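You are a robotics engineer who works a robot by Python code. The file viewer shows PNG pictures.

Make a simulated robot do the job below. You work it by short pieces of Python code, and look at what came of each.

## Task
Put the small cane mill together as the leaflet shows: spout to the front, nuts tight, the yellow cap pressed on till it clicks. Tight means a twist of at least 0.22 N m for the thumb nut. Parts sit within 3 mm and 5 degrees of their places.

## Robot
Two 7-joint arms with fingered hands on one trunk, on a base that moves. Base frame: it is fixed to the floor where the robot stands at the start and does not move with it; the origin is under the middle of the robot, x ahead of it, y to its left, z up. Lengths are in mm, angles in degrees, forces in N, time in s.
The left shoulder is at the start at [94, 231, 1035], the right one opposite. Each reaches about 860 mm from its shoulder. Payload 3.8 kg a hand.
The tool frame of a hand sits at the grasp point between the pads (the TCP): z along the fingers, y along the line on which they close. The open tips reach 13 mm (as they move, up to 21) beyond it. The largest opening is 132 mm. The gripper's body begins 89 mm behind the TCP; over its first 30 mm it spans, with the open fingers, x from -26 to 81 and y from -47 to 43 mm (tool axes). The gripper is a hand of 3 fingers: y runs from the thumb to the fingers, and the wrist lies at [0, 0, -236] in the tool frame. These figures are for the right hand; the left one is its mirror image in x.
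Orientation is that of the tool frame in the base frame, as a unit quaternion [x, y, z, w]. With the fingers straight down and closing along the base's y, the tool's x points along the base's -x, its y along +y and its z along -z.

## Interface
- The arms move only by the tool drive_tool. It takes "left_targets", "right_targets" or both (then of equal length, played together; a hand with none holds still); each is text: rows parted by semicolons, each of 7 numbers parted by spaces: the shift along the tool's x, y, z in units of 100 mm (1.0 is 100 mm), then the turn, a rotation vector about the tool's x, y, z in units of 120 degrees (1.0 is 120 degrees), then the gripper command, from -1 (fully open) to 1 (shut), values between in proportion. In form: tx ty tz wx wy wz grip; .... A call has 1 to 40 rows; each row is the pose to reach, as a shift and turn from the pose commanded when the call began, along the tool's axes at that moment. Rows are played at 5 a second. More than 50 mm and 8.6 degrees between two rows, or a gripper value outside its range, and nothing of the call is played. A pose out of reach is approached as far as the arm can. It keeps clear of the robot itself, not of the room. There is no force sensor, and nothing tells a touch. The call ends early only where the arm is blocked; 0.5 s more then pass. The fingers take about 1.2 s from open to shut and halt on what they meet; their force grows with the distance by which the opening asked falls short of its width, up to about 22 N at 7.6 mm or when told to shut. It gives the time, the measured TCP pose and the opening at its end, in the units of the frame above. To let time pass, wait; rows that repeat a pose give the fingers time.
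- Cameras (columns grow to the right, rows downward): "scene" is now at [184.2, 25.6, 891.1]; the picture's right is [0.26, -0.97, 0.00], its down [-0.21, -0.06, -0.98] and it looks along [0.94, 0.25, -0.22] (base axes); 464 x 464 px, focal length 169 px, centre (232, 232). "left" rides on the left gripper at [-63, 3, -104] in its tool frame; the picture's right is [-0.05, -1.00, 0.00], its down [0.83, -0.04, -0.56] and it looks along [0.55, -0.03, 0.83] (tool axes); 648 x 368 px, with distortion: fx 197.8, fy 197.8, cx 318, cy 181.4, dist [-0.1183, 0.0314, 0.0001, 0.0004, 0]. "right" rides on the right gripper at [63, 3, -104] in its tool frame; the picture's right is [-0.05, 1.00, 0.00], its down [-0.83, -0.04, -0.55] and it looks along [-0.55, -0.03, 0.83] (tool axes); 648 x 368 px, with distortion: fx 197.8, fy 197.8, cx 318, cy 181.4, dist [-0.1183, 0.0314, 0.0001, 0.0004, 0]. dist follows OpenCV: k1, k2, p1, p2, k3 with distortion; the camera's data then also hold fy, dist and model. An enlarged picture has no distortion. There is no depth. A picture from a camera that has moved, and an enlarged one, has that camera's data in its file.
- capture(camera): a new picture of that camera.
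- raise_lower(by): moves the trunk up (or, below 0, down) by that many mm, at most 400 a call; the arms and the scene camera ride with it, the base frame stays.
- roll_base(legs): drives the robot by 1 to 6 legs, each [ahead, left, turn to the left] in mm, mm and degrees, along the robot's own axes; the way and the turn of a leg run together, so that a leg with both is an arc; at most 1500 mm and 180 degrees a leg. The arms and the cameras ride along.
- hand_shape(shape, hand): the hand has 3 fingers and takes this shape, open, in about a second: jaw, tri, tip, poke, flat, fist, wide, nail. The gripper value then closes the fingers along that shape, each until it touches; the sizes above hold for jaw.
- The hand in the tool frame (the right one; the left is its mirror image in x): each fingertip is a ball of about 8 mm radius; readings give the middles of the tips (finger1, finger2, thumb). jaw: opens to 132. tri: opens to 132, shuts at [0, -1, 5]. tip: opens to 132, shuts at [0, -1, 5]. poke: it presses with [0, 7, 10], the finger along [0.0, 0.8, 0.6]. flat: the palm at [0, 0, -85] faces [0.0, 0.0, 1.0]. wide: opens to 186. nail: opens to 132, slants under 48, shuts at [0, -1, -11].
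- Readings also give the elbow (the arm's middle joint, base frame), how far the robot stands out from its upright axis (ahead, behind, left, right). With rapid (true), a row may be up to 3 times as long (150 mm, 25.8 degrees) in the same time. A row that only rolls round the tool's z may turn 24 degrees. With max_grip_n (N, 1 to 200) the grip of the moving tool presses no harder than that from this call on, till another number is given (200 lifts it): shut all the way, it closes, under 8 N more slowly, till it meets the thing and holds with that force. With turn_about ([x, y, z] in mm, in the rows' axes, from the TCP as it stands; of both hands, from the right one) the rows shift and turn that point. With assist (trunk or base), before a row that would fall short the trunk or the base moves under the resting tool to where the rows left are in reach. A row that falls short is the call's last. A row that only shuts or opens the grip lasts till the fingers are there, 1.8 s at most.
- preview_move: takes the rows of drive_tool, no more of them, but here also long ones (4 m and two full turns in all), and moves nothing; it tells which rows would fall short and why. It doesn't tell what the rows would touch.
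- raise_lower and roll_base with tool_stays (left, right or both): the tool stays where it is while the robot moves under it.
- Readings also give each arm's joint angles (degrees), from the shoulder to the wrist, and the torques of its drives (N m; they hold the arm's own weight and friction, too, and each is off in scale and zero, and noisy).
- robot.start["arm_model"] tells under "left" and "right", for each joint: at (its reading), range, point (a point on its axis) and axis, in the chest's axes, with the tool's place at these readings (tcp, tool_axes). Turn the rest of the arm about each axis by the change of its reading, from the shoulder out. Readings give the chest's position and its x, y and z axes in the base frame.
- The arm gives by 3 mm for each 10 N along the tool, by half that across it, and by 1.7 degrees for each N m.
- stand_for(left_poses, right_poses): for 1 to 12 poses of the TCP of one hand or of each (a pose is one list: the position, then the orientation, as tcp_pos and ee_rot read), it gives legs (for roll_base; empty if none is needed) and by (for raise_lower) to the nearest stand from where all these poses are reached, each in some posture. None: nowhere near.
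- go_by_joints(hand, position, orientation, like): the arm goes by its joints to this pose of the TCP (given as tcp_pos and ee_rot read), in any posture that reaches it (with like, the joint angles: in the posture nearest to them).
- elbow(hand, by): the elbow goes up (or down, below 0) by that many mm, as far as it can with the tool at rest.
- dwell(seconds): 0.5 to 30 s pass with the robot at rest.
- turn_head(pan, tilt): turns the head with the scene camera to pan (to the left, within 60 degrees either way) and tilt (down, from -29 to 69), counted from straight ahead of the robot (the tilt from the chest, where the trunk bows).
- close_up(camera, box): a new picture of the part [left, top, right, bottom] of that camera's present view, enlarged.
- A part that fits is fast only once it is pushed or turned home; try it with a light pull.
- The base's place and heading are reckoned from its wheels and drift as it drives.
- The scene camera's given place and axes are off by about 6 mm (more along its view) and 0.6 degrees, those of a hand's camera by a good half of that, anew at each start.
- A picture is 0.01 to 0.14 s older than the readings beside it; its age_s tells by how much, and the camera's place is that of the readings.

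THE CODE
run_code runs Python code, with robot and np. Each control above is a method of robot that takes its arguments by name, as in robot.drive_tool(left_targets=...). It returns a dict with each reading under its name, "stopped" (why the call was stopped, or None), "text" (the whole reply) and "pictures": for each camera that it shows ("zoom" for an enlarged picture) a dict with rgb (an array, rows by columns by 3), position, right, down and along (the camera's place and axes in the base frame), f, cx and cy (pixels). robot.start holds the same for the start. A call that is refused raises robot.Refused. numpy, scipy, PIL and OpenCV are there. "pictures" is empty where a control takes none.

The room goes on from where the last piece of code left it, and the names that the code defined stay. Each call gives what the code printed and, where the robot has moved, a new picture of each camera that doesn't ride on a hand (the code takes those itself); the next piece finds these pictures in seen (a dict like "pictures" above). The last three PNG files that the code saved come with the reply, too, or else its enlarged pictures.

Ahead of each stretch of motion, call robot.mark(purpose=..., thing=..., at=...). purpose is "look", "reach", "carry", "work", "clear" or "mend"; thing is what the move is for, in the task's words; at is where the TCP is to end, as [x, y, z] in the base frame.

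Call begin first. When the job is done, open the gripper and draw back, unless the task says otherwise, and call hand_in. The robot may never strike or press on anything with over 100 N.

Request:
begin()

```text
The code runs in /workdir/runs/start0.
time: 0.0
left_tcp_pos: [376.3, 226.0, 1127.4]
left_ee_rot: [0.0, 1.0, 0.001, 0.0]
left_finger_gap: 131.8
left_shape: jaw
left_fingertips: [[-12.1, 74.0, 5.5], [12.1, 74.5, 5.1], [-0.2, -74.4, 4.2]]
left_joint angles: [168.5, 82.4, -87.4, 102.8, -46.1, 115.2, -25.9]
left_joint torques: [8.42, -3.41, 3.94, -2.51, 0.07, -0.07, 0.11]
left_elbow: [243.4, 449.6, 1216.7]
right_tcp_pos: [364.5, -75.4, 1066.0]
right_ee_rot: [0.001, 1.0, 0.0, -0.001]
right_finger_gap: 132.0
right_shape: jaw
right_fingertips: [[12.2, 73.7, 5.3], [-12.3, 74.4, 5.2], [-0.3, -75.4, 3.9]]
right_joint angles: [138.7, 54.5, -50.3, 107.8, 125.0, -115.2, 7.6]
right_joint torques: [14.14, 2.2, 3.03, -2.09, 0.08, 0.09, -0.16]
right_elbow: [376.6, -338.8, 1159.5]
trunk travel left (down, up): [-314.0, 168.0]
robot x, y, heading: [-2.5, 1.1, 0.0]
stands out: [464.0, 286.0, 519.0, 408.0]
chest position: [53.0, -0.2, 1015.1]
chest axes: [[0.8512, 0.0, -0.5248], [0.0, 1.0, 0.0], [0.5248, 0.0, 0.8512]]
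head pan, tilt: [14.8, 12.6]
at 0 s; pictures: scene
```

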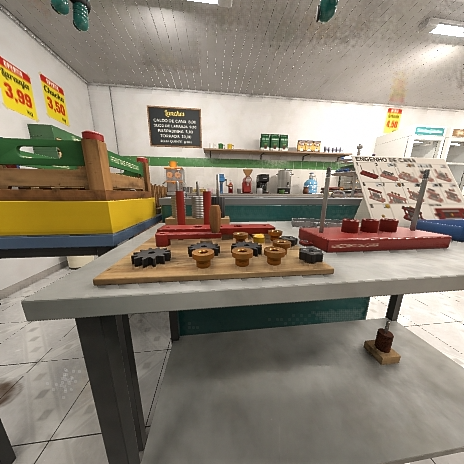

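```python
import json
from PIL import Image
print({k:v for k,v in robot.start.items() if k not in ('pictures','text')})
for c in ('left','right'):
    r=robot.capture(camera=c)
    Image.fromarray(r['pictures'][c]['rgb']).resize((1296,736),Image.LANCZOS).save(f'{c}.png')
    print({k:v for k,v in r['pictures'][c].items() if k!='rgb'})
r=robot.close_up(camera='scene',box=[348,140,464,256])
print({k:v for k,v in r['pictures']['zoom'].items() if k!='rgb'}, r['pictures']['zoom']['rgb'].shape)
Image.fromarray(r['pictures']['zoom']['rgb']).save('z.png')
```

```text
{'stopped': None, 'time': 0.0, 'left_tcp_pos': [376.3, 226.0, 1127.4], 'left_ee_rot': [0.0, 1.0, 0.001, 0.0], 'left_finger_gap': 131.8, 'left_shape': 'jaw', 'left_fingertips': [[-12.1, 74.0, 5.5], [12.1, 74.5, 5.1], [-0.2, -74.4, 4.2]], 'left_joint angles': [168.5, 82.4, -87.4, 102.8, -46.1, 115.2, -25.9], 'left_joint torques': [8.42, -3.41, 3.94, -2.51, 0.07, -0.07, 0.11], 'left_elbow': [243.4, 449.6, 1216.7], 'right_tcp_pos': [364.5, -75.4, 1066.0], 'right_ee_rot': [0.001, 1.0, 0.0, -0.001], 'right_finger_gap': 132.0, 'right_shape': 'jaw', 'right_fingertips': [[12.2, 73.7, 5.3], [-12.3, 74.4, 5.2], [-0.3, -75.4, 3.9]], 'right_joint angles': [138.7, 54.5, -50.3, 107.8, 125.0, -115.2, 7.6], 'right_joint torques': [14.14, 2.2, 3.03, -2.09, 0.08, 0.09, -0.16], 'right_elbow': [376.6, -338.8, 1159.5], 'trunk travel left (down, up)': [-314.0, 168.0], 'robot x, y, heading': [-2.5, 1.1, 0.0], 'stands out': [464.0, 286.0, 519.0, 408.0], 'chest position': [53.0, -0.2, 1015.1], 'chest axes': [[0.8512, 0.0, -0.5248], [0.0, 1.0, 0.0], [0.5248, 0.0, 0.8512]], 'head pan, tilt': [14.8, 12.6], 'arm_model': {'left': {'at': [168.51, 82.42, -87.37, 102.78, -46.06, 115.16, -25.92], 'range': [[-66.0, 170.0], [-23.0, 147.0], [-147.0, 147.0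], [2.0, 144.0], [-164.0, 164.0], [-115.0, 115.0], [-172.0, 172.0]], 'point': [[20.0, 173.9, 0.0], [24.1, 231.0, 38.6], [32.1, 303.1, 102.5], [55.0, 451.9, 273.3], [69.2, 391.5, 351.4], [92.2, 226.9, 466.7], [121.1, 226.9, 419.9]], 'axis': [[0.0, -0.9553, -0.2955], [-0.9799, -0.0589, 0.1904], [-0.0835, -0.7461, -0.6605], [0.9872, 0.0284, -0.1569], [-0.114, 0.8137, -0.5699], [0.7652, 0.4378, 0.472], [-0.525, 0.0001, 0.8511]], 'slides': [False, False, False, False, False, False, False], 'tcp': [216.3, 226.8, 265.6], 'tool_axes': [[-0.8511, -0.0007, -0.525], [-0.0006, 1.0, -0.0004], [0.525, -0.0001, -0.8511]]}, 'right': {'at': [138.73, 54.54, -50.32, 107.77, 124.96, -115.17, 7.61], 'range': [[-66.0, 170.0], [-23.0, 147.0], [-147.0, 147.0], [2.0, 144.0], [-164.0, 164.0], [-115.0, 115.0], [-172.0, 172.0]], 'point': [[20.0, -173.9, 0.0], [33.5, -232.4, 34.1], [84.2, -271.3, 106.7], [197.4, -338.2, 292.4], [179.8, -256.8, 347.3], [114.3, -75.3, 408.3], [143.1, -75.3, 361.5]], 'axis': [[0.0, -0.9553, 0.2955], [0.7516, -0.1949, -0.6301], [0.5243, -0.403, 0.7501], [-0.834, -0.421, 0.3568], [-0.3238, 0.8969, 0.3013], [0.844, 0.1299, 0.5203], [0.5246, 0.0013, -0.8513]], 'slides': [False, False, False, False, False, False, False], 'tcp': [238.3, -75.0, 207.1], 'tool_axes': [[-0.8513, 0.0025, -0.5246], [0.0015, 1.0, 0.0024], [0.5246, 0.0013, -0.8513]]}}}
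{'position': array([ 439.5,  230.3, 1230.9]), 'right': array([ 5.360e-02, -9.986e-01,  9.000e-04]), 'down': array([-0.8309, -0.0441,  0.5548]), 'along': array([-0.5539, -0.0305, -0.832 ]), 'f': 197.8, 'cx': 318.0, 'cy': 181.4, 'fy': 197.8, 'dist': array([-1.183e-01,  3.140e-02,  1.000e-04,  4.000e-04,  0.000e+00]), 'model': 'radial', 'age_s': 0.033}
{'position': array([ 302. ,  -71.5, 1169.1]), 'right': array([0.0541, 0.9985, 0.0013]), 'down': array([ 0.8309, -0.0458,  0.5546]), 'along': array([ 0.5538, -0.029 , -0.8321]), 'f': 197.8, 'cx': 318.0, 'cy': 181.4, 'fy': 197.8, 'dist': array([-1.183e-01,  3.140e-02,  1.000e-04,  4.000e-04,  0.000e+00]), 'model': 'radial', 'age_s': 0.031}
{'position': array([184.2,  25.6, 891.1]), 'right': array([ 0.2551, -0.9669,  0.    ]), 'down': array([-0.2104, -0.0555, -0.976 ]), 'along': array([ 0.9437,  0.249 , -0.2176]), 'f': 674.3, 'cx': -464.0, 'cy': 368.0, 'age_s': 0.042} (464, 464, 3)
at 0 s; pictures: left.png, right.png, z.png
```

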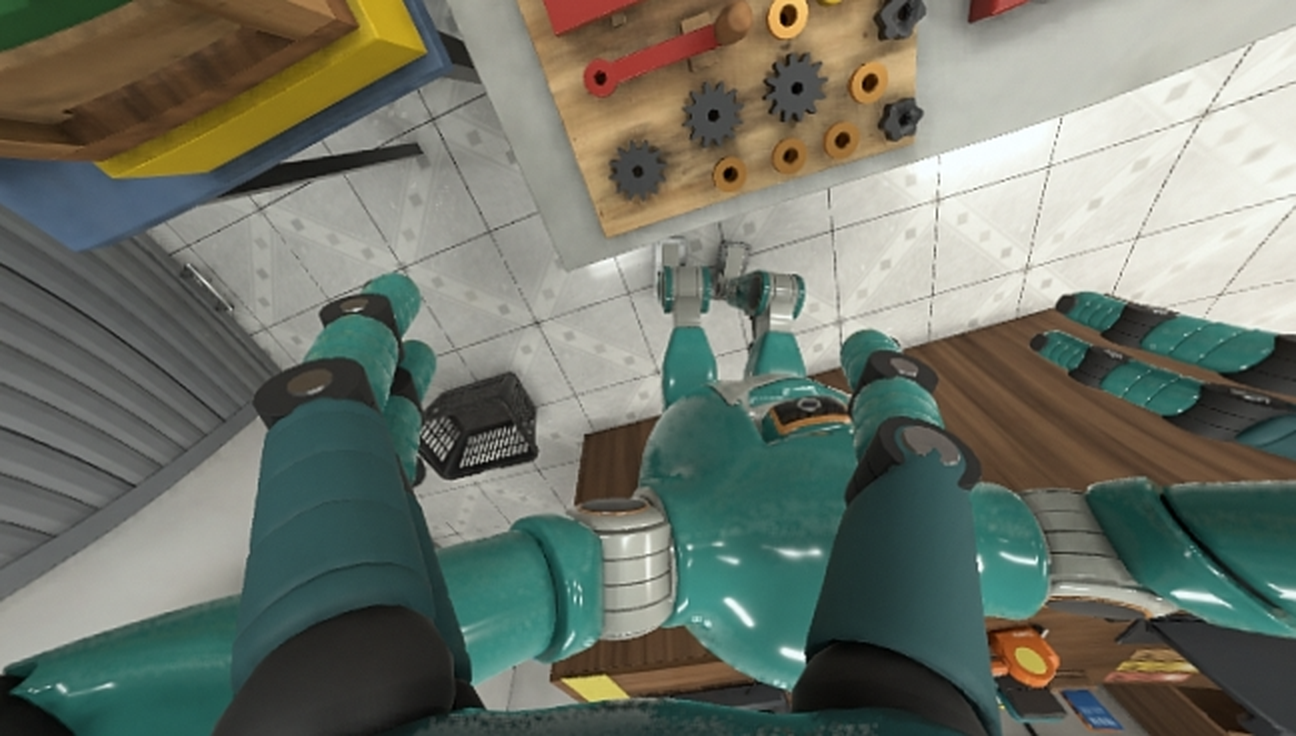

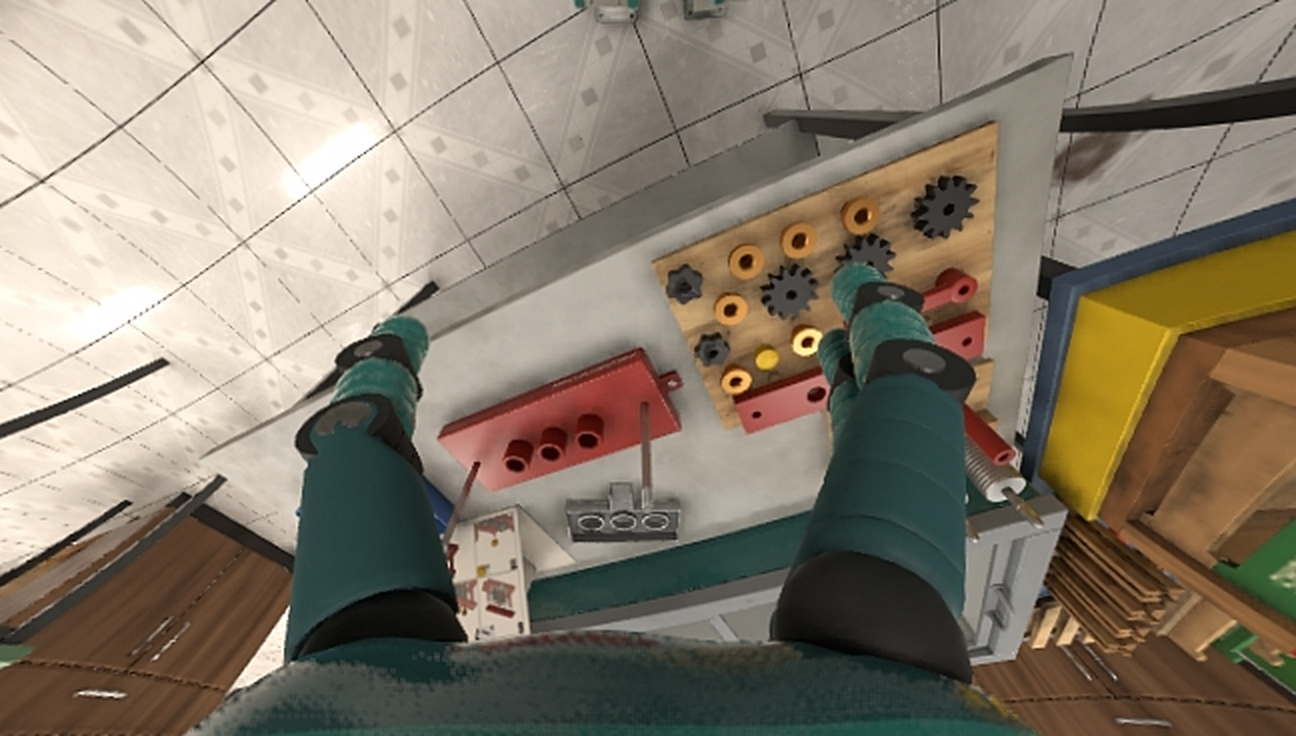

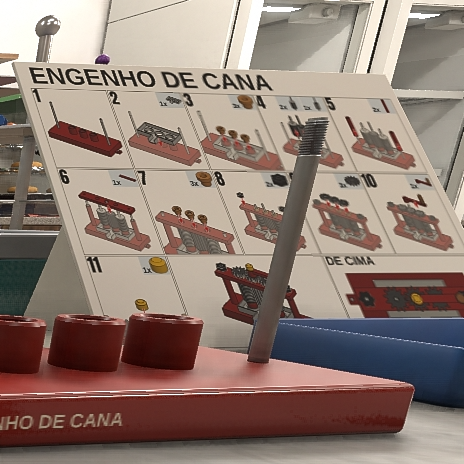

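```python
def zoom(cam,box,name,sc=2):
    r=robot.close_up(camera=cam,box=list(box))
    p=r['pictures']['zoom']
    im=Image.fromarray(p['rgb'])
    if sc!=1: im=im.resize((int(im.width*sc),int(im.height*sc)),Image.LANCZOS)
    im.save(name+'.png')
    return p
p=zoom('scene',[350,156,410,216],'a',2)
print(p['rgb'].shape,p['f'])
p=zoom('scene',[400,156,464,220],'b',2)
p=zoom('scene',[384,180,464,240],'c',2)
```

```text
(464, 464, 3) 1303.7
at 0 s; pictures: a.png, b.png, c.png
```

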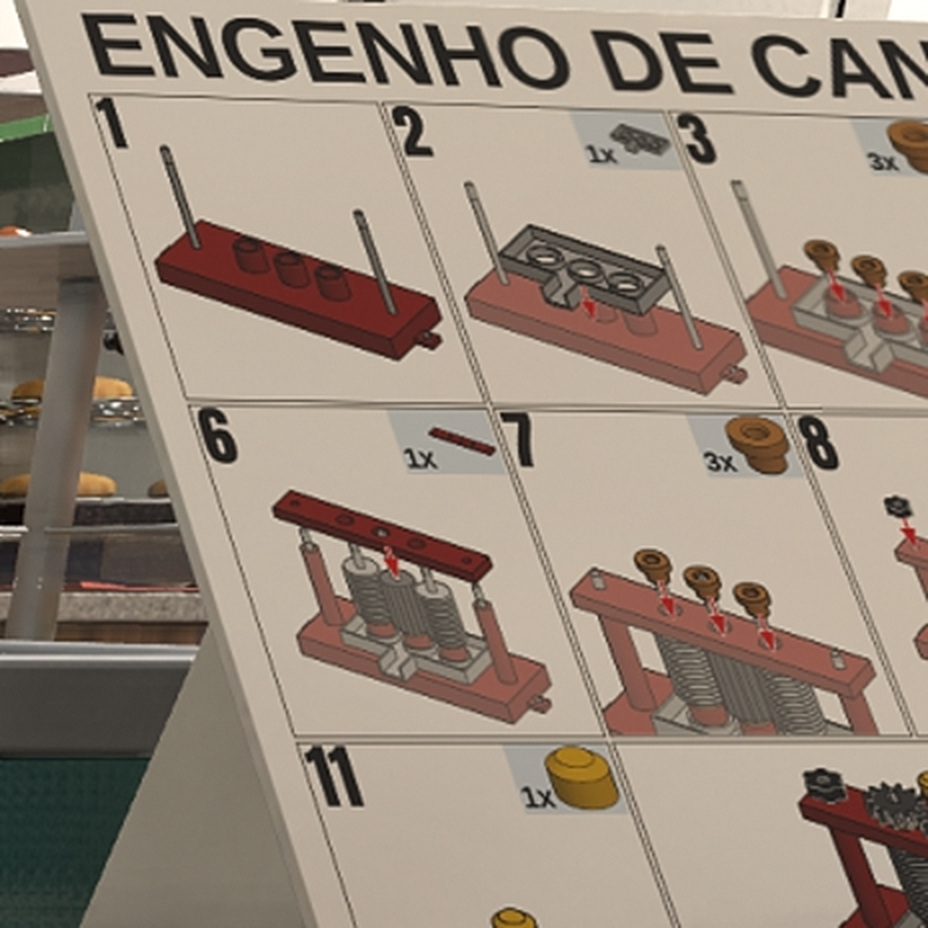

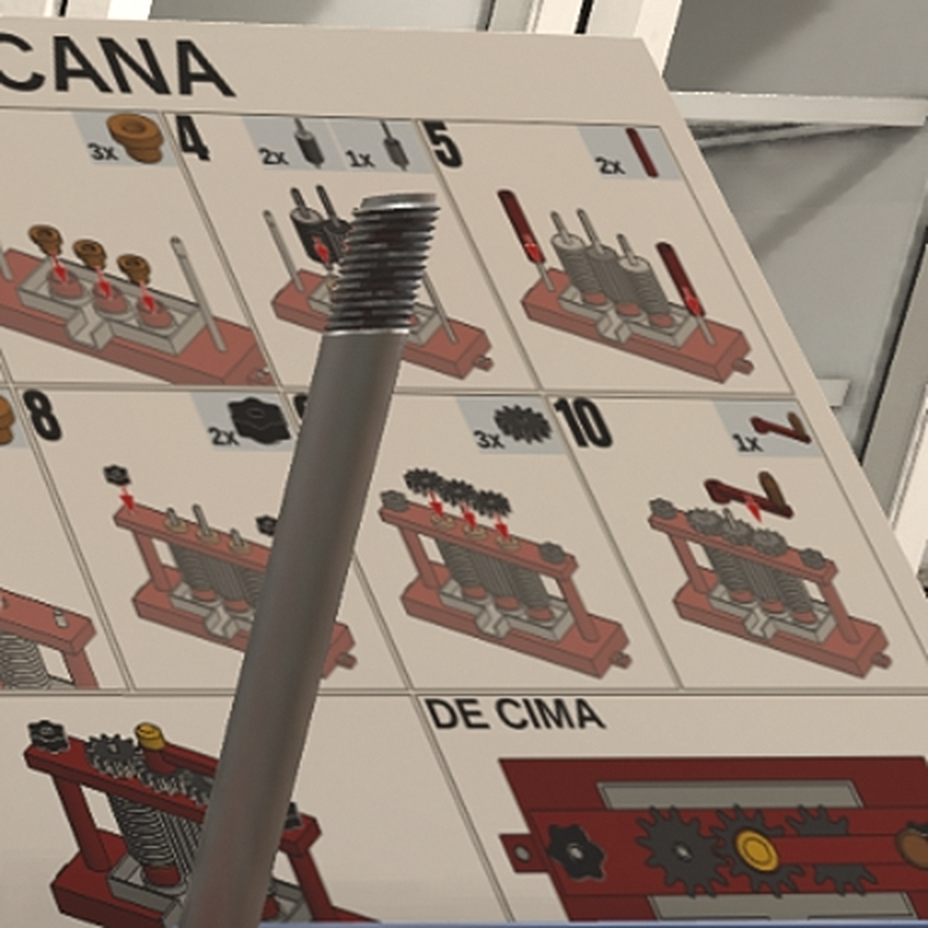

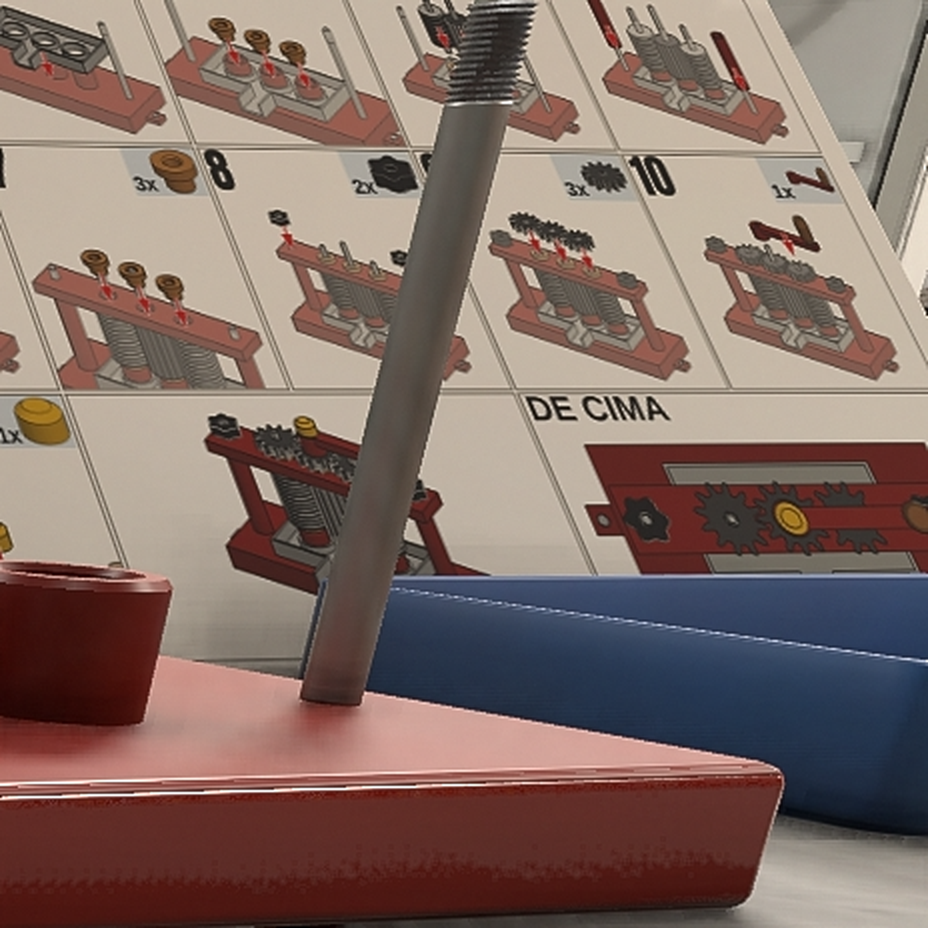

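```python
p=zoom('scene',[125,180,235,290],'a',2)
p=zoom('scene',[225,180,335,290],'b',2)
p=zoom('scene',[290,150,464,324],'c',2)
```

```text
at 0 s; pictures: a.png, b.png, c.png
```

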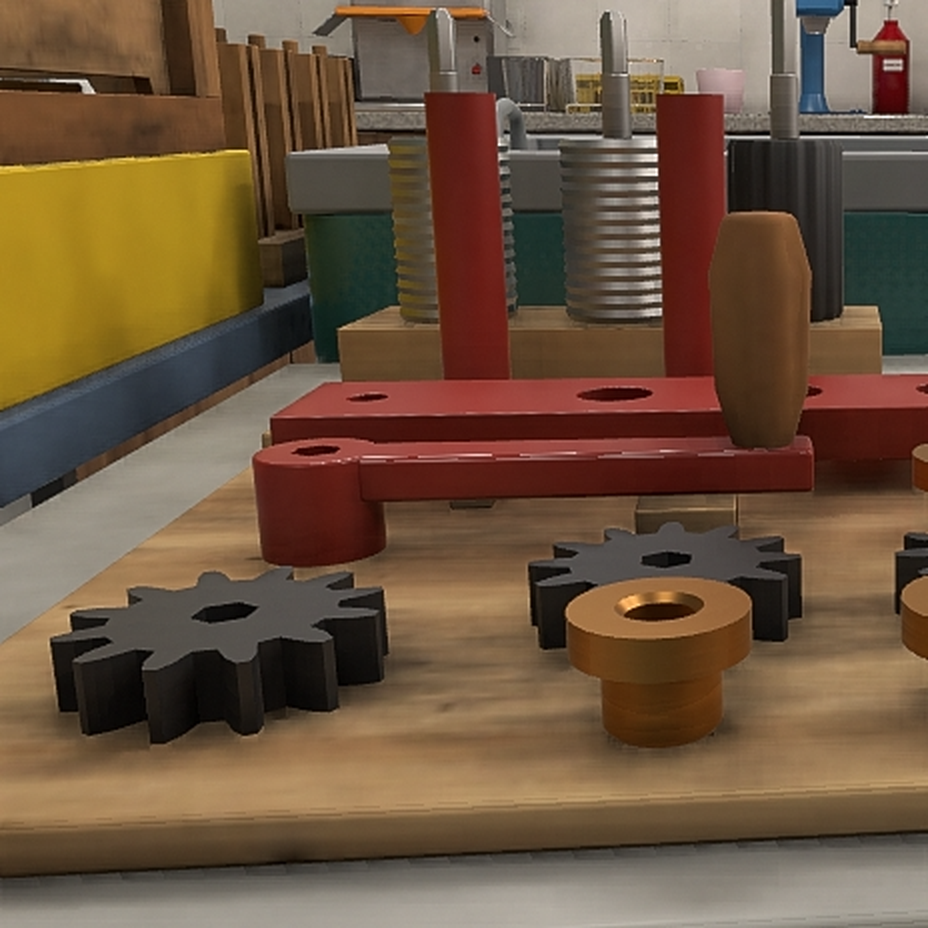

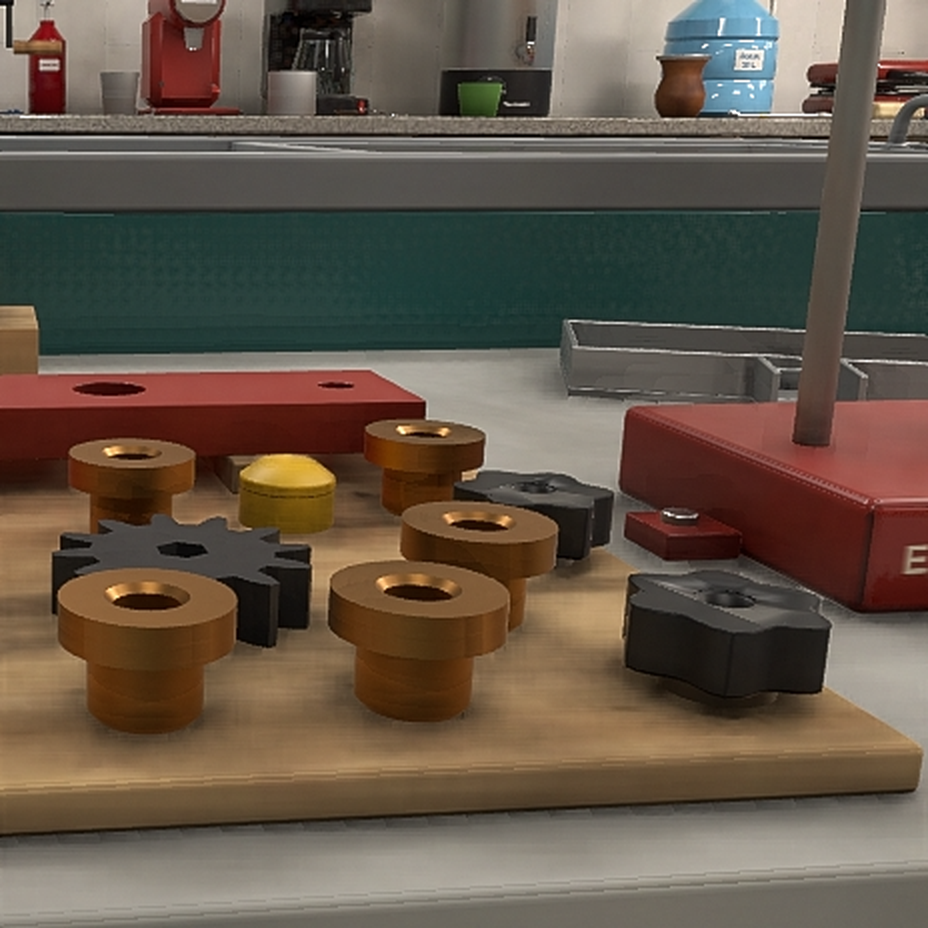

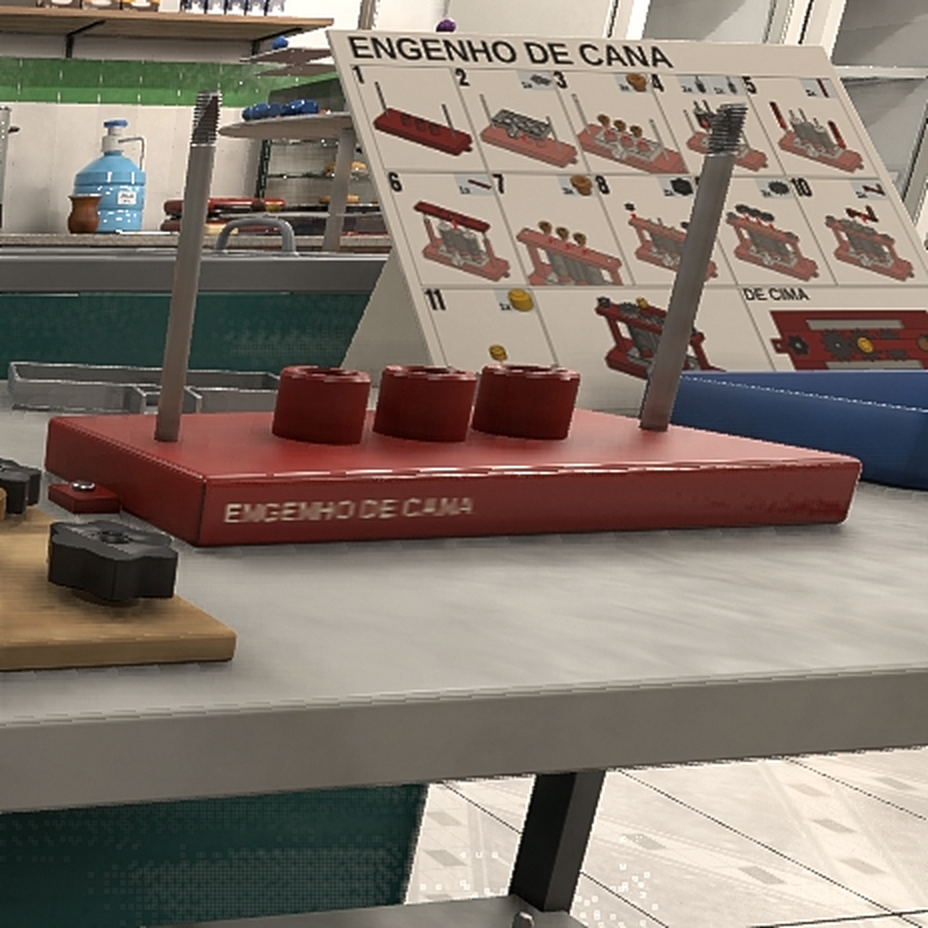

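```python
p=zoom('right',[310,60,510,260],'a',2)
print(p['rgb'].shape,p['f'],p['cx'],p['cy'])
p=zoom('right',[205,150,355,300],'b',2)
p=zoom('left',[260,0,480,125],'c',2)
```

```text
(372, 648, 3) 328.9 151.9 226.5
at 0 s; pictures: a.png, b.png, c.png
```

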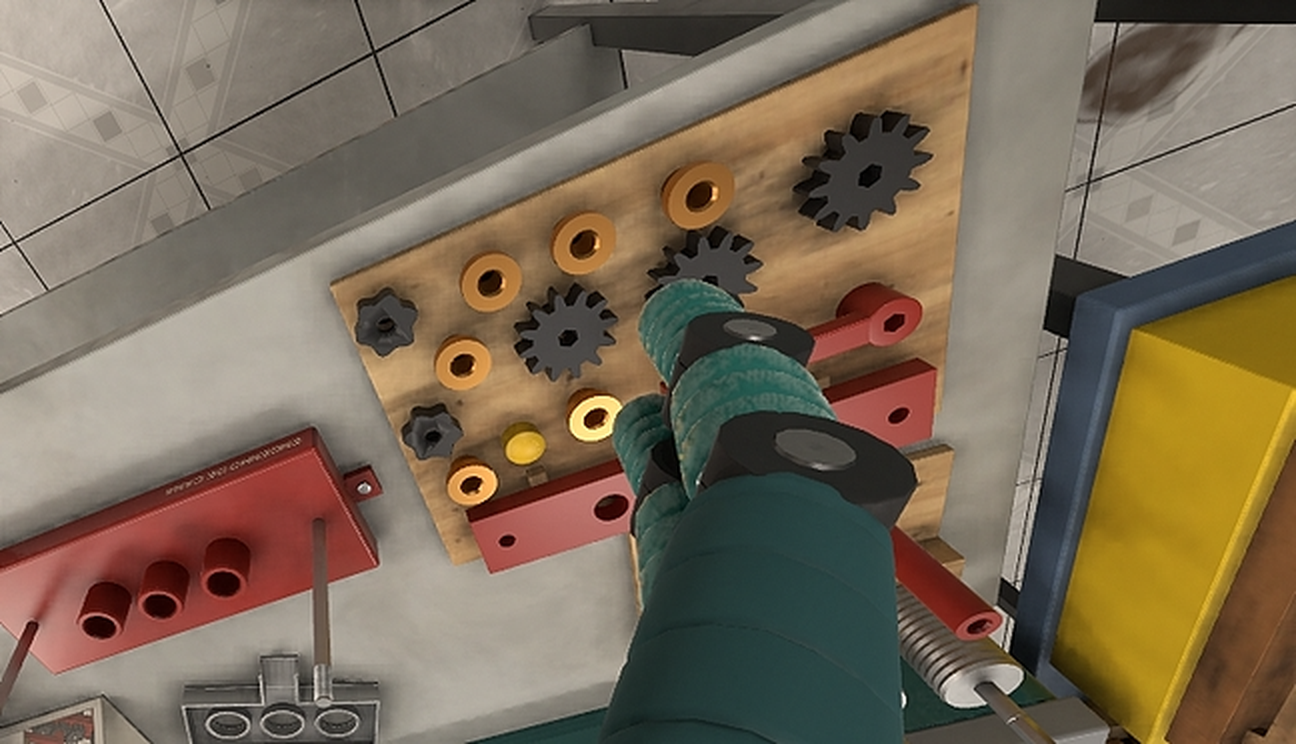

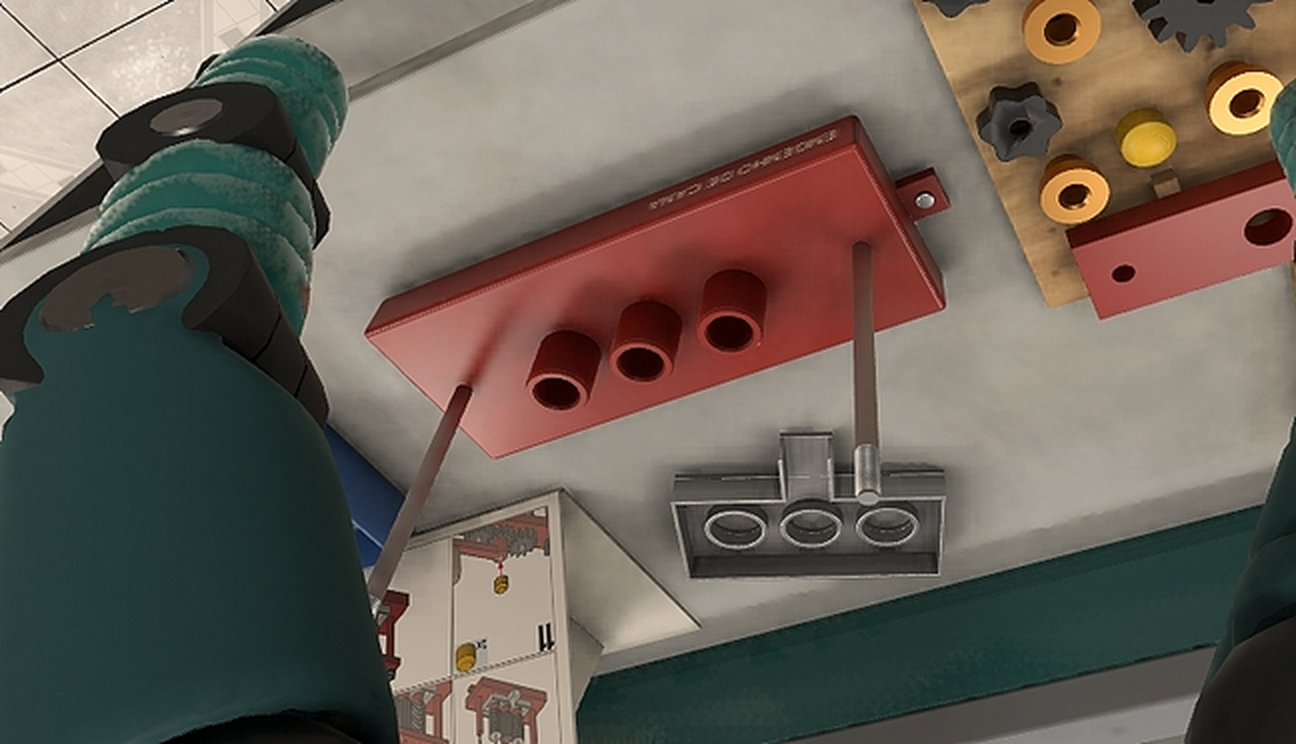

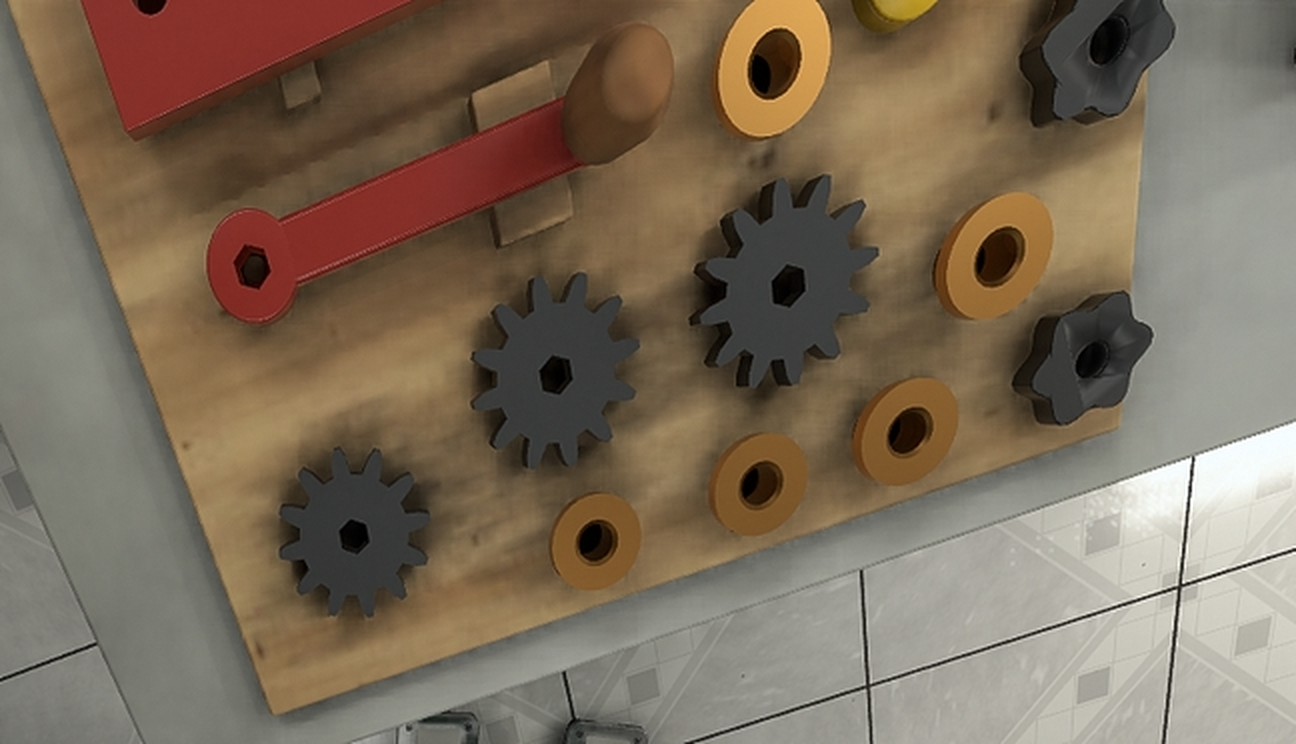

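```python
import cv2, pickle
from scipy.spatial.transform import Rotation as Rot
from scipy.optimize import least_squares
from scipy import ndimage as ndi
np.set_printoptions(precision=2,suppress=True,linewidth=160)
ST=dict(robot.start)
def upd(r):
    for k,v in r.items():
        if k not in('pictures','text'): ST[k]=v
    return r
def cap(cam):
    r=upd(robot.capture(camera=cam)); p=r['pictures'][cam]; p['cam']=cam; p['st']=dict(ST); return p
def cu(cam,box):
    r=upd(robot.close_up(camera=cam,box=[float(b) for b in box])); p=r['pictures']['zoom']; p['cam']=cam; p['st']=dict(ST); return p
def Rc(p): return np.array([p['right'],p['down'],p['along']],float)
def proj(p,X):
    X=np.asarray(X,float); c=(X-p['position'])@Rc(p).T
    x=c[...,0]/c[...,2]; y=c[...,1]/c[...,2]
    if 'dist' in p and p.get('dist') is not None:
        k1,k2,p1,p2,k3=p['dist']; r2=x*x+y*y; s=1+k1*r2+k2*r2*r2
        x,y=x*s+2*p1*x*y+p2*(r2+2*x*x), y*s+p1*(r2+2*y*y)+2*p2*x*y
    return np.stack([p['f']*x+p['cx'],p['f']*y+p['cy']],-1)
def ray(p,uv):
    uv=np.asarray(uv,float)
    x=(uv[...,0]-p['cx'])/p['f']; y=(uv[...,1]-p['cy'])/p['f']
    if 'dist' in p and p.get('dist') is not None:
        k1,k2,p1,p2,k3=p['dist']; x0,y0=x.copy(),y.copy()
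        for _ in range(40):
            r2=x*x+y*y; s=1+k1*r2+k2*r2*r2
            x=(x0-2*p1*x*y-p2*(r2+2*x*x))/s; y=(y0-p1*(r2+2*y*y)-2*p2*x*y)/s
    d=np.stack([x,y,np.ones_like(x)],-1)@Rc(p)
    return d/np.linalg.norm(d,axis=-1,keepdims=True)
def onz(p,uv,z):
    d=ray(p,uv); t=(z-p['position'][2])/d[...,2]
    return p['position']+d*t[...,None]
def tri(obs):
    A=np.zeros((3,3));b=np.zeros(3)
    for p,uv in obs:
        d=ray(p,uv);M=np.eye(3)-np.outer(d,d);A+=M;b+=M@p['position']
    X=np.linalg.solve(A,b)
    return X,[round(float(np.linalg.norm(np.cross(ray(p,uv),X-p['position']))),1) for p,uv in obs]
P0={c:cap(c) for c in('scene','left','right')}
r=robot.capture(camera='left'); print(r.keys())
pa=cu('scene',[125,180,235,290]); pb=cu('scene',[225,180,335,290]); pc=cu('scene',[290,150,464,324])
ra=cu('right',[310,60,510,260]); rb=cu('right',[205,150,355,300]); la=cu('left',[260,0,480,125])
h=lambda *a:np.array(a)/2
print('bushA',tri([(pa,h(659,604)),(ra,h(699,194)),(la,h(596,541))]))
print('bushB',tri([(pb,h(147,594)),(ra,h(584,243)),(la,h(759,485))]))
print('bushC',tri([(pb,h(419,586)),(ra,h(490,283)),(la,h(906,431))]))
print('bushD',tri([(pb,h(479,521)),(ra,h(462,364)),(la,h(997,256))]))
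print('bushE',tri([(pb,h(132,454)),(ra,h(594,418)),(la,h(775,63))]))
print('gear1',tri([(pa,h(224,611)),(ra,h(870,176)),(la,h(354,537))]))
print('crank',tri([(pa,h(315,450)),(ra,h(895,322)),(la,h(253,266))]))
print('boardcorner',tri([(pb,h(921,748)),(ra,h(331,285)),(la,h(1120,426))]))
print('boss1',tri([(pc,h(325,372)),(rb,h(730,331))]))
print('boss2',tri([(pc,h(428,371)),(rb,h(642,361))]))
print('boss3',tri([(pc,h(529,370)),(rb,h(558,390))]))
print('rodLbot',tri([(pc,h(168,439)),(rb,h(862,246))]))
print('rodRbot',tri([(pc,h(654,428)),(rb,h(464,390))]))
print('rodLtop',tri([(pc,h(208,93)),(rb,h(868,497))]))
```

```text
dict_keys(['stopped', 'text', 'taken', 'pictures'])
bushA (array([391.28, 128.64, 811.06]), [5.9, 1.1, 5.0])
bushB (array([412.34,  73.76, 811.09]), [3.6, 0.6, 3.2])
bushC (array([431.76,  26.56, 810.32]), [1.5, 0.7, 2.1])
bushD (array([481.95,  14.77, 809.51]), [1.1, 0.2, 1.2])
bushE (array([524.95, 100.39, 808.94]), [3.8, 1.1, 2.9])
gear1 (array([389.43, 219.02, 803.16]), [9.1, 1.9, 7.3])
crank (array([468.69, 257.39, 813.84]), [9.1, 2.8, 6.5])
boardcorner (array([436.77, -60.71, 788.22]), [2.5, 1.4, 1.2])
boss1 (array([ 632.52, -144.42,  833.17]), [1.1, 1.1])
boss2 (array([ 652.57, -192.59,  832.48]), [1.6, 1.6])
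boss3 (array([ 672.87, -241.34,  831.85]), [2.0, 2.0])
rodLbot (array([602.23, -76.66, 806.16]), [0.2, 0.2])
rodRbot (array([ 701.81, -310.77,  802.76]), [2.1, 2.1])
rodLtop (array([610.44, -77.95, 948.09]), [0.6, 0.6])
at 0 s; pictures: 021_zoom.png, 022_zoom.png, 023_zoom.png
```

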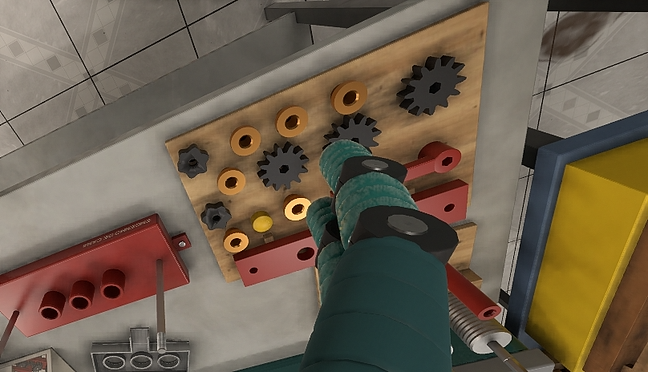

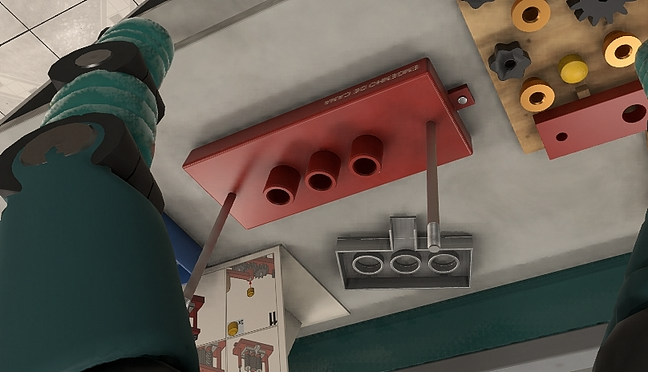

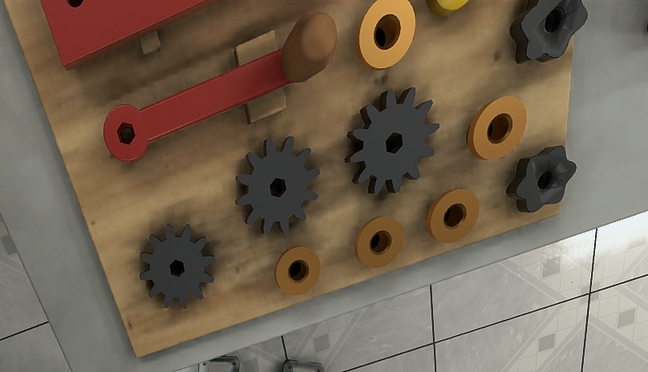

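```python
def save(im,name,sc=1):
    im=Image.fromarray(im) if isinstance(im,np.ndarray) else im
    if sc!=1: im=im.resize((int(im.width*sc),int(im.height*sc)),Image.LANCZOS)
    im.save(name+'.png')
l1=cu('left',[280,100,460,260]); save(l1['rgb'],'a',2)
r1=cu('right',[230,0,430,110]); save(r1['rgb'],'b',2)
s1=cu('scene',[155,165,235,245]); save(s1['rgb'],'c',2)
U=np.array([np.cos(np.radians(23)),np.sin(np.radians(23)),0]);V=np.array([-U[1],U[0],0])
def uv(X): X=np.asarray(X); return np.array([X@U,X@V,X[2]])
print('table corner',uv(onz(P0['right'],h(1072,54),780)),uv(onz(P0['right'],h(203,456),780)),uv(onz(P0['left'],h(567,270),780)))
print('pan',uv(onz(rb,h(811,527),795)),onz(rb,h(811,527),795))
```

```text
table corner [364.89 166.29 780.  ] [  337.76 -1001.83   780.  ] [365.25 174.43 780.  ]
pan [ 739.74 -445.72  795.  ] [ 855.09 -121.25  795.  ]
at 0 s; pictures: a.png, b.png, c.png
```

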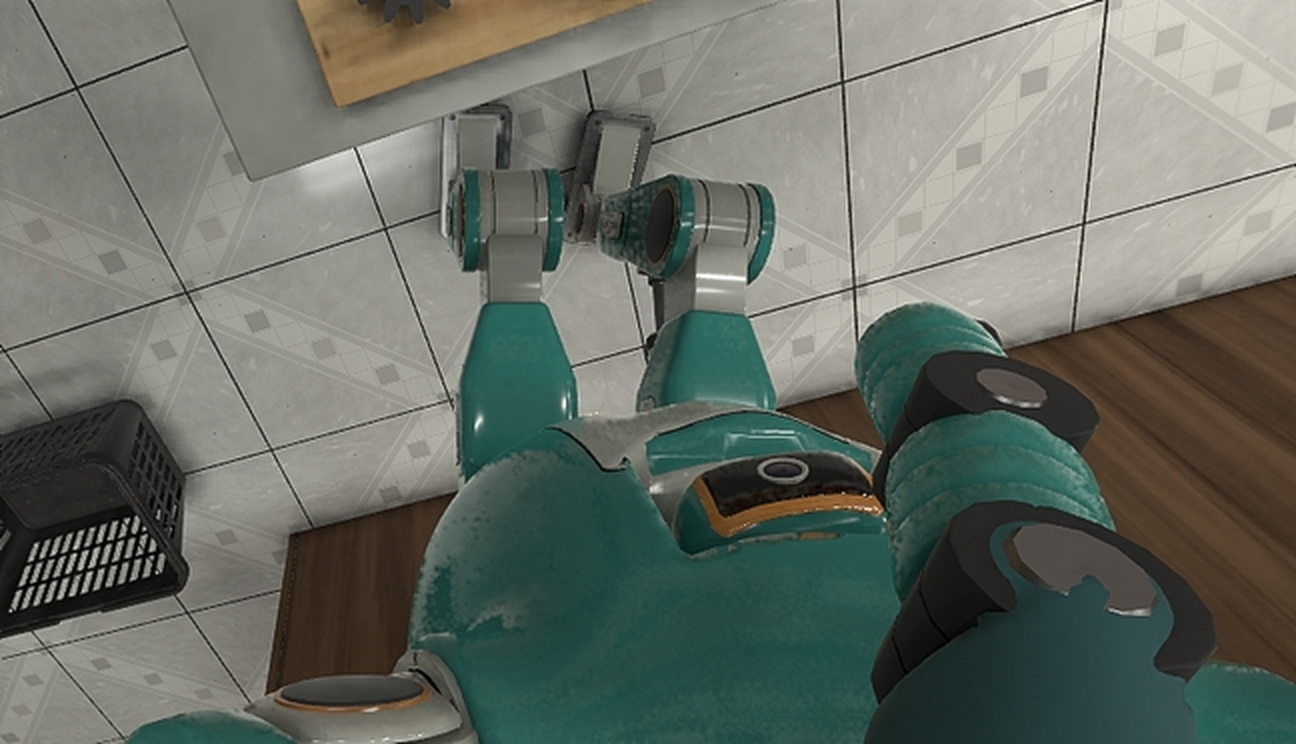

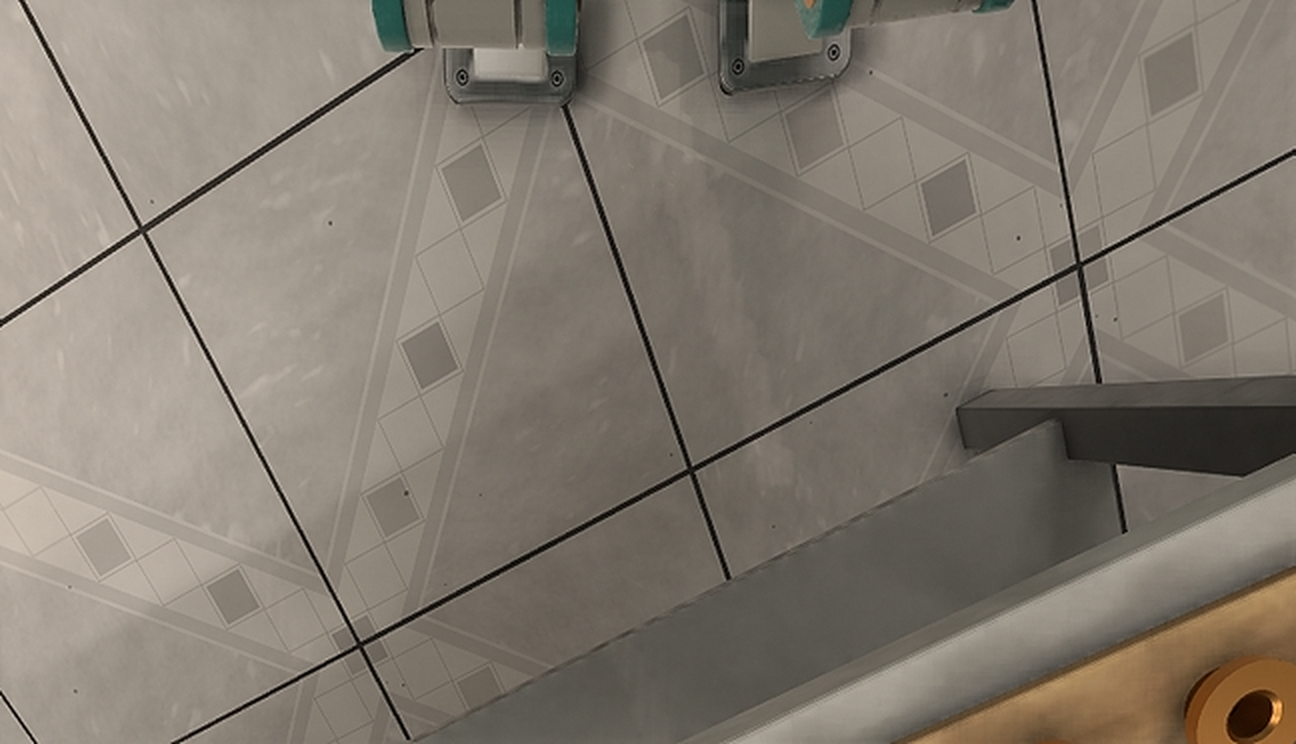

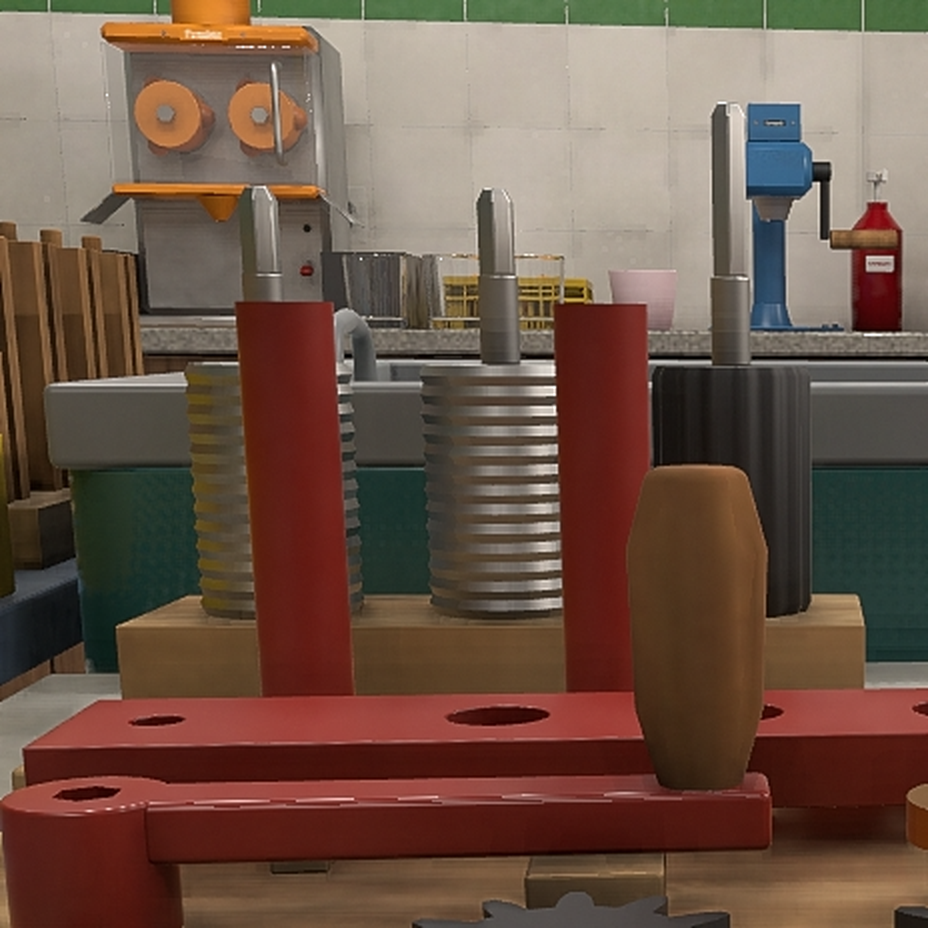

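```python
X,e=tri([(s1,h(285,303)),(ra,h(980,623))]);print('spacer1',X,uv(X),e)
X,e=tri([(s1,h(264,362)),(ra,h(983,680))]);print('roller1',X,uv(X),e)
print('feet',onz(r1,h(510,103),0),onz(l1,h(620,112),0))
print('leg',uv(onz(r1,h(960,410),0)))
for nm,a,b in(('roll2',(498,362),None),('roll3',(731,366),None),('r3top',(729,103),None),('r2top',(495,188),None),('r2hex',(497,275),None),('r2bot',(498,610),None)):
    d=ray(s1,h(*a)); t=(uv(X)[0]-s1['position']@U)/(d@U); print(nm,uv(s1['position']+d*t))
AM=robot.start['arm_model']
def fk(hand,q):
    m=AM[hand]; R=np.eye(3); t=np.zeros(3); pts=[]
    for i in range(7):
        ax=np.array(m['axis'][i]);ax=ax/np.linalg.norm(ax);pt=np.array(m['point'][i])
        pts.append(R@pt+t)
        Ri=Rot.from_rotvec(ax*np.radians(q[i]-m['at'][i])).as_matrix()
        t=R@(pt-Ri@pt)+t; R=R@Ri
    return R@np.array(m['tcp'])+t, R@np.array(m['tool_axes']).T, pts
CA=np.array(ST['chest axes']).T; CP=np.array(ST['chest position'])
for hd in('left','right'):
    p,R,pts=fk(hd,AM[hd]['at']); print(CP+CA@p,(CA@R).round(3)); print([ (CP+CA@x).round() for x in pts])
def Rdown(yaw): return Rot.from_euler('z',yaw,degrees=True)*Rot.from_quat([0,1,0,0])
def W(u,v,z): return U*u+V*v+np.array([0,0,z])
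def pose(X,yaw): return [float(x) for x in X]+[float(x) for x in Rdown(yaw).as_quat()]
Lp=[pose(W(740,100,900),23+180),pose(W(525,-432,1050),23+180),pose(W(443,50,800),23+180),pose(W(525,-432,850),23+180)]
Rp=[pose(W(740,-446,795),23),pose(W(525,-560,1050),23),pose(W(420,-190,800),23),pose(W(525,-305,1000),23)]
print(robot.stand_for(left_poses=Lp,right_poses=Rp))
print(robot.stand_for(left_poses=Lp+[pose(W(525,-560,1050),23+180)]))
print(robot.stand_for(right_poses=Rp+[pose(W(740,100,900),23)]))
```

```text
spacer1 [619.62 300.04 903.44] [687.59  34.09 903.44] [6.4, 6.4]
roller1 [694.78 353.59 888.01] [777.71  54.01 888.01] [5.7, 5.7]
feet [ 107.05 -105.78    0.  ] [  96.32 -103.72    0.  ]
leg [401.53 117.9    0.  ]
roll2 [777.71 -17.44 885.13]
roll3 [777.71 -85.81 883.86]
r3top [777.71 -86.58 958.68]
r2top [777.71 -18.71 934.25]
r2hex [777.71 -18.23 909.92]
r2bot [777.71 -14.28 811.91]
[ 376.5   226.6  1127.66] [[-1. -0.  0.]
 [-0.  1. -0.]
 [-0. -0. -1.]]
[array([  70.,  174., 1005.]), array([  94.,  231., 1035.]), array([ 134.,  303., 1086.]), array([ 243.,  452., 1219.]), array([ 296.,  391., 1278.]), array([ 376.,  227., 1364.]), array([ 376.,  227., 1309.])]
[ 364.53  -75.2  1066.32] [[-1.  0. -0.]
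 [ 0.  1.  0.]
 [ 0.  0. -1.]]
[array([  70., -174., 1005.]), array([  99., -233., 1027.]), array([ 181., -272., 1062.]), array([ 374., -338., 1160.]), array([ 388., -257., 1216.]), array([ 365.,  -76., 1303.]), array([ 365.,  -76., 1248.])]
{'stopped': None, 'text': 'legs: [[225.0, -150.0, 0.0], [0.0, 0.0, 15.0]]\nby: 100.0', 'legs': [[225.0, -150.0, 0.0], [0.0, 0.0, 15.0]], 'by': 100.0, 'pictures': {}}
{'stopped': None, 'text': 'legs: [[225.0, -225.0, 0.0], [0.0, 0.0, -15.0]]\nby: 100.0', 'legs': [[225.0, -225.0, 0.0], [0.0, 0.0, -15.0]], 'by': 100.0, 'pictures': {}}
{'stopped': None, 'text': 'legs: None\nby: None', 'legs': None, 'by': None, 'pictures': {}}
at 0 s; pictures: scene
```

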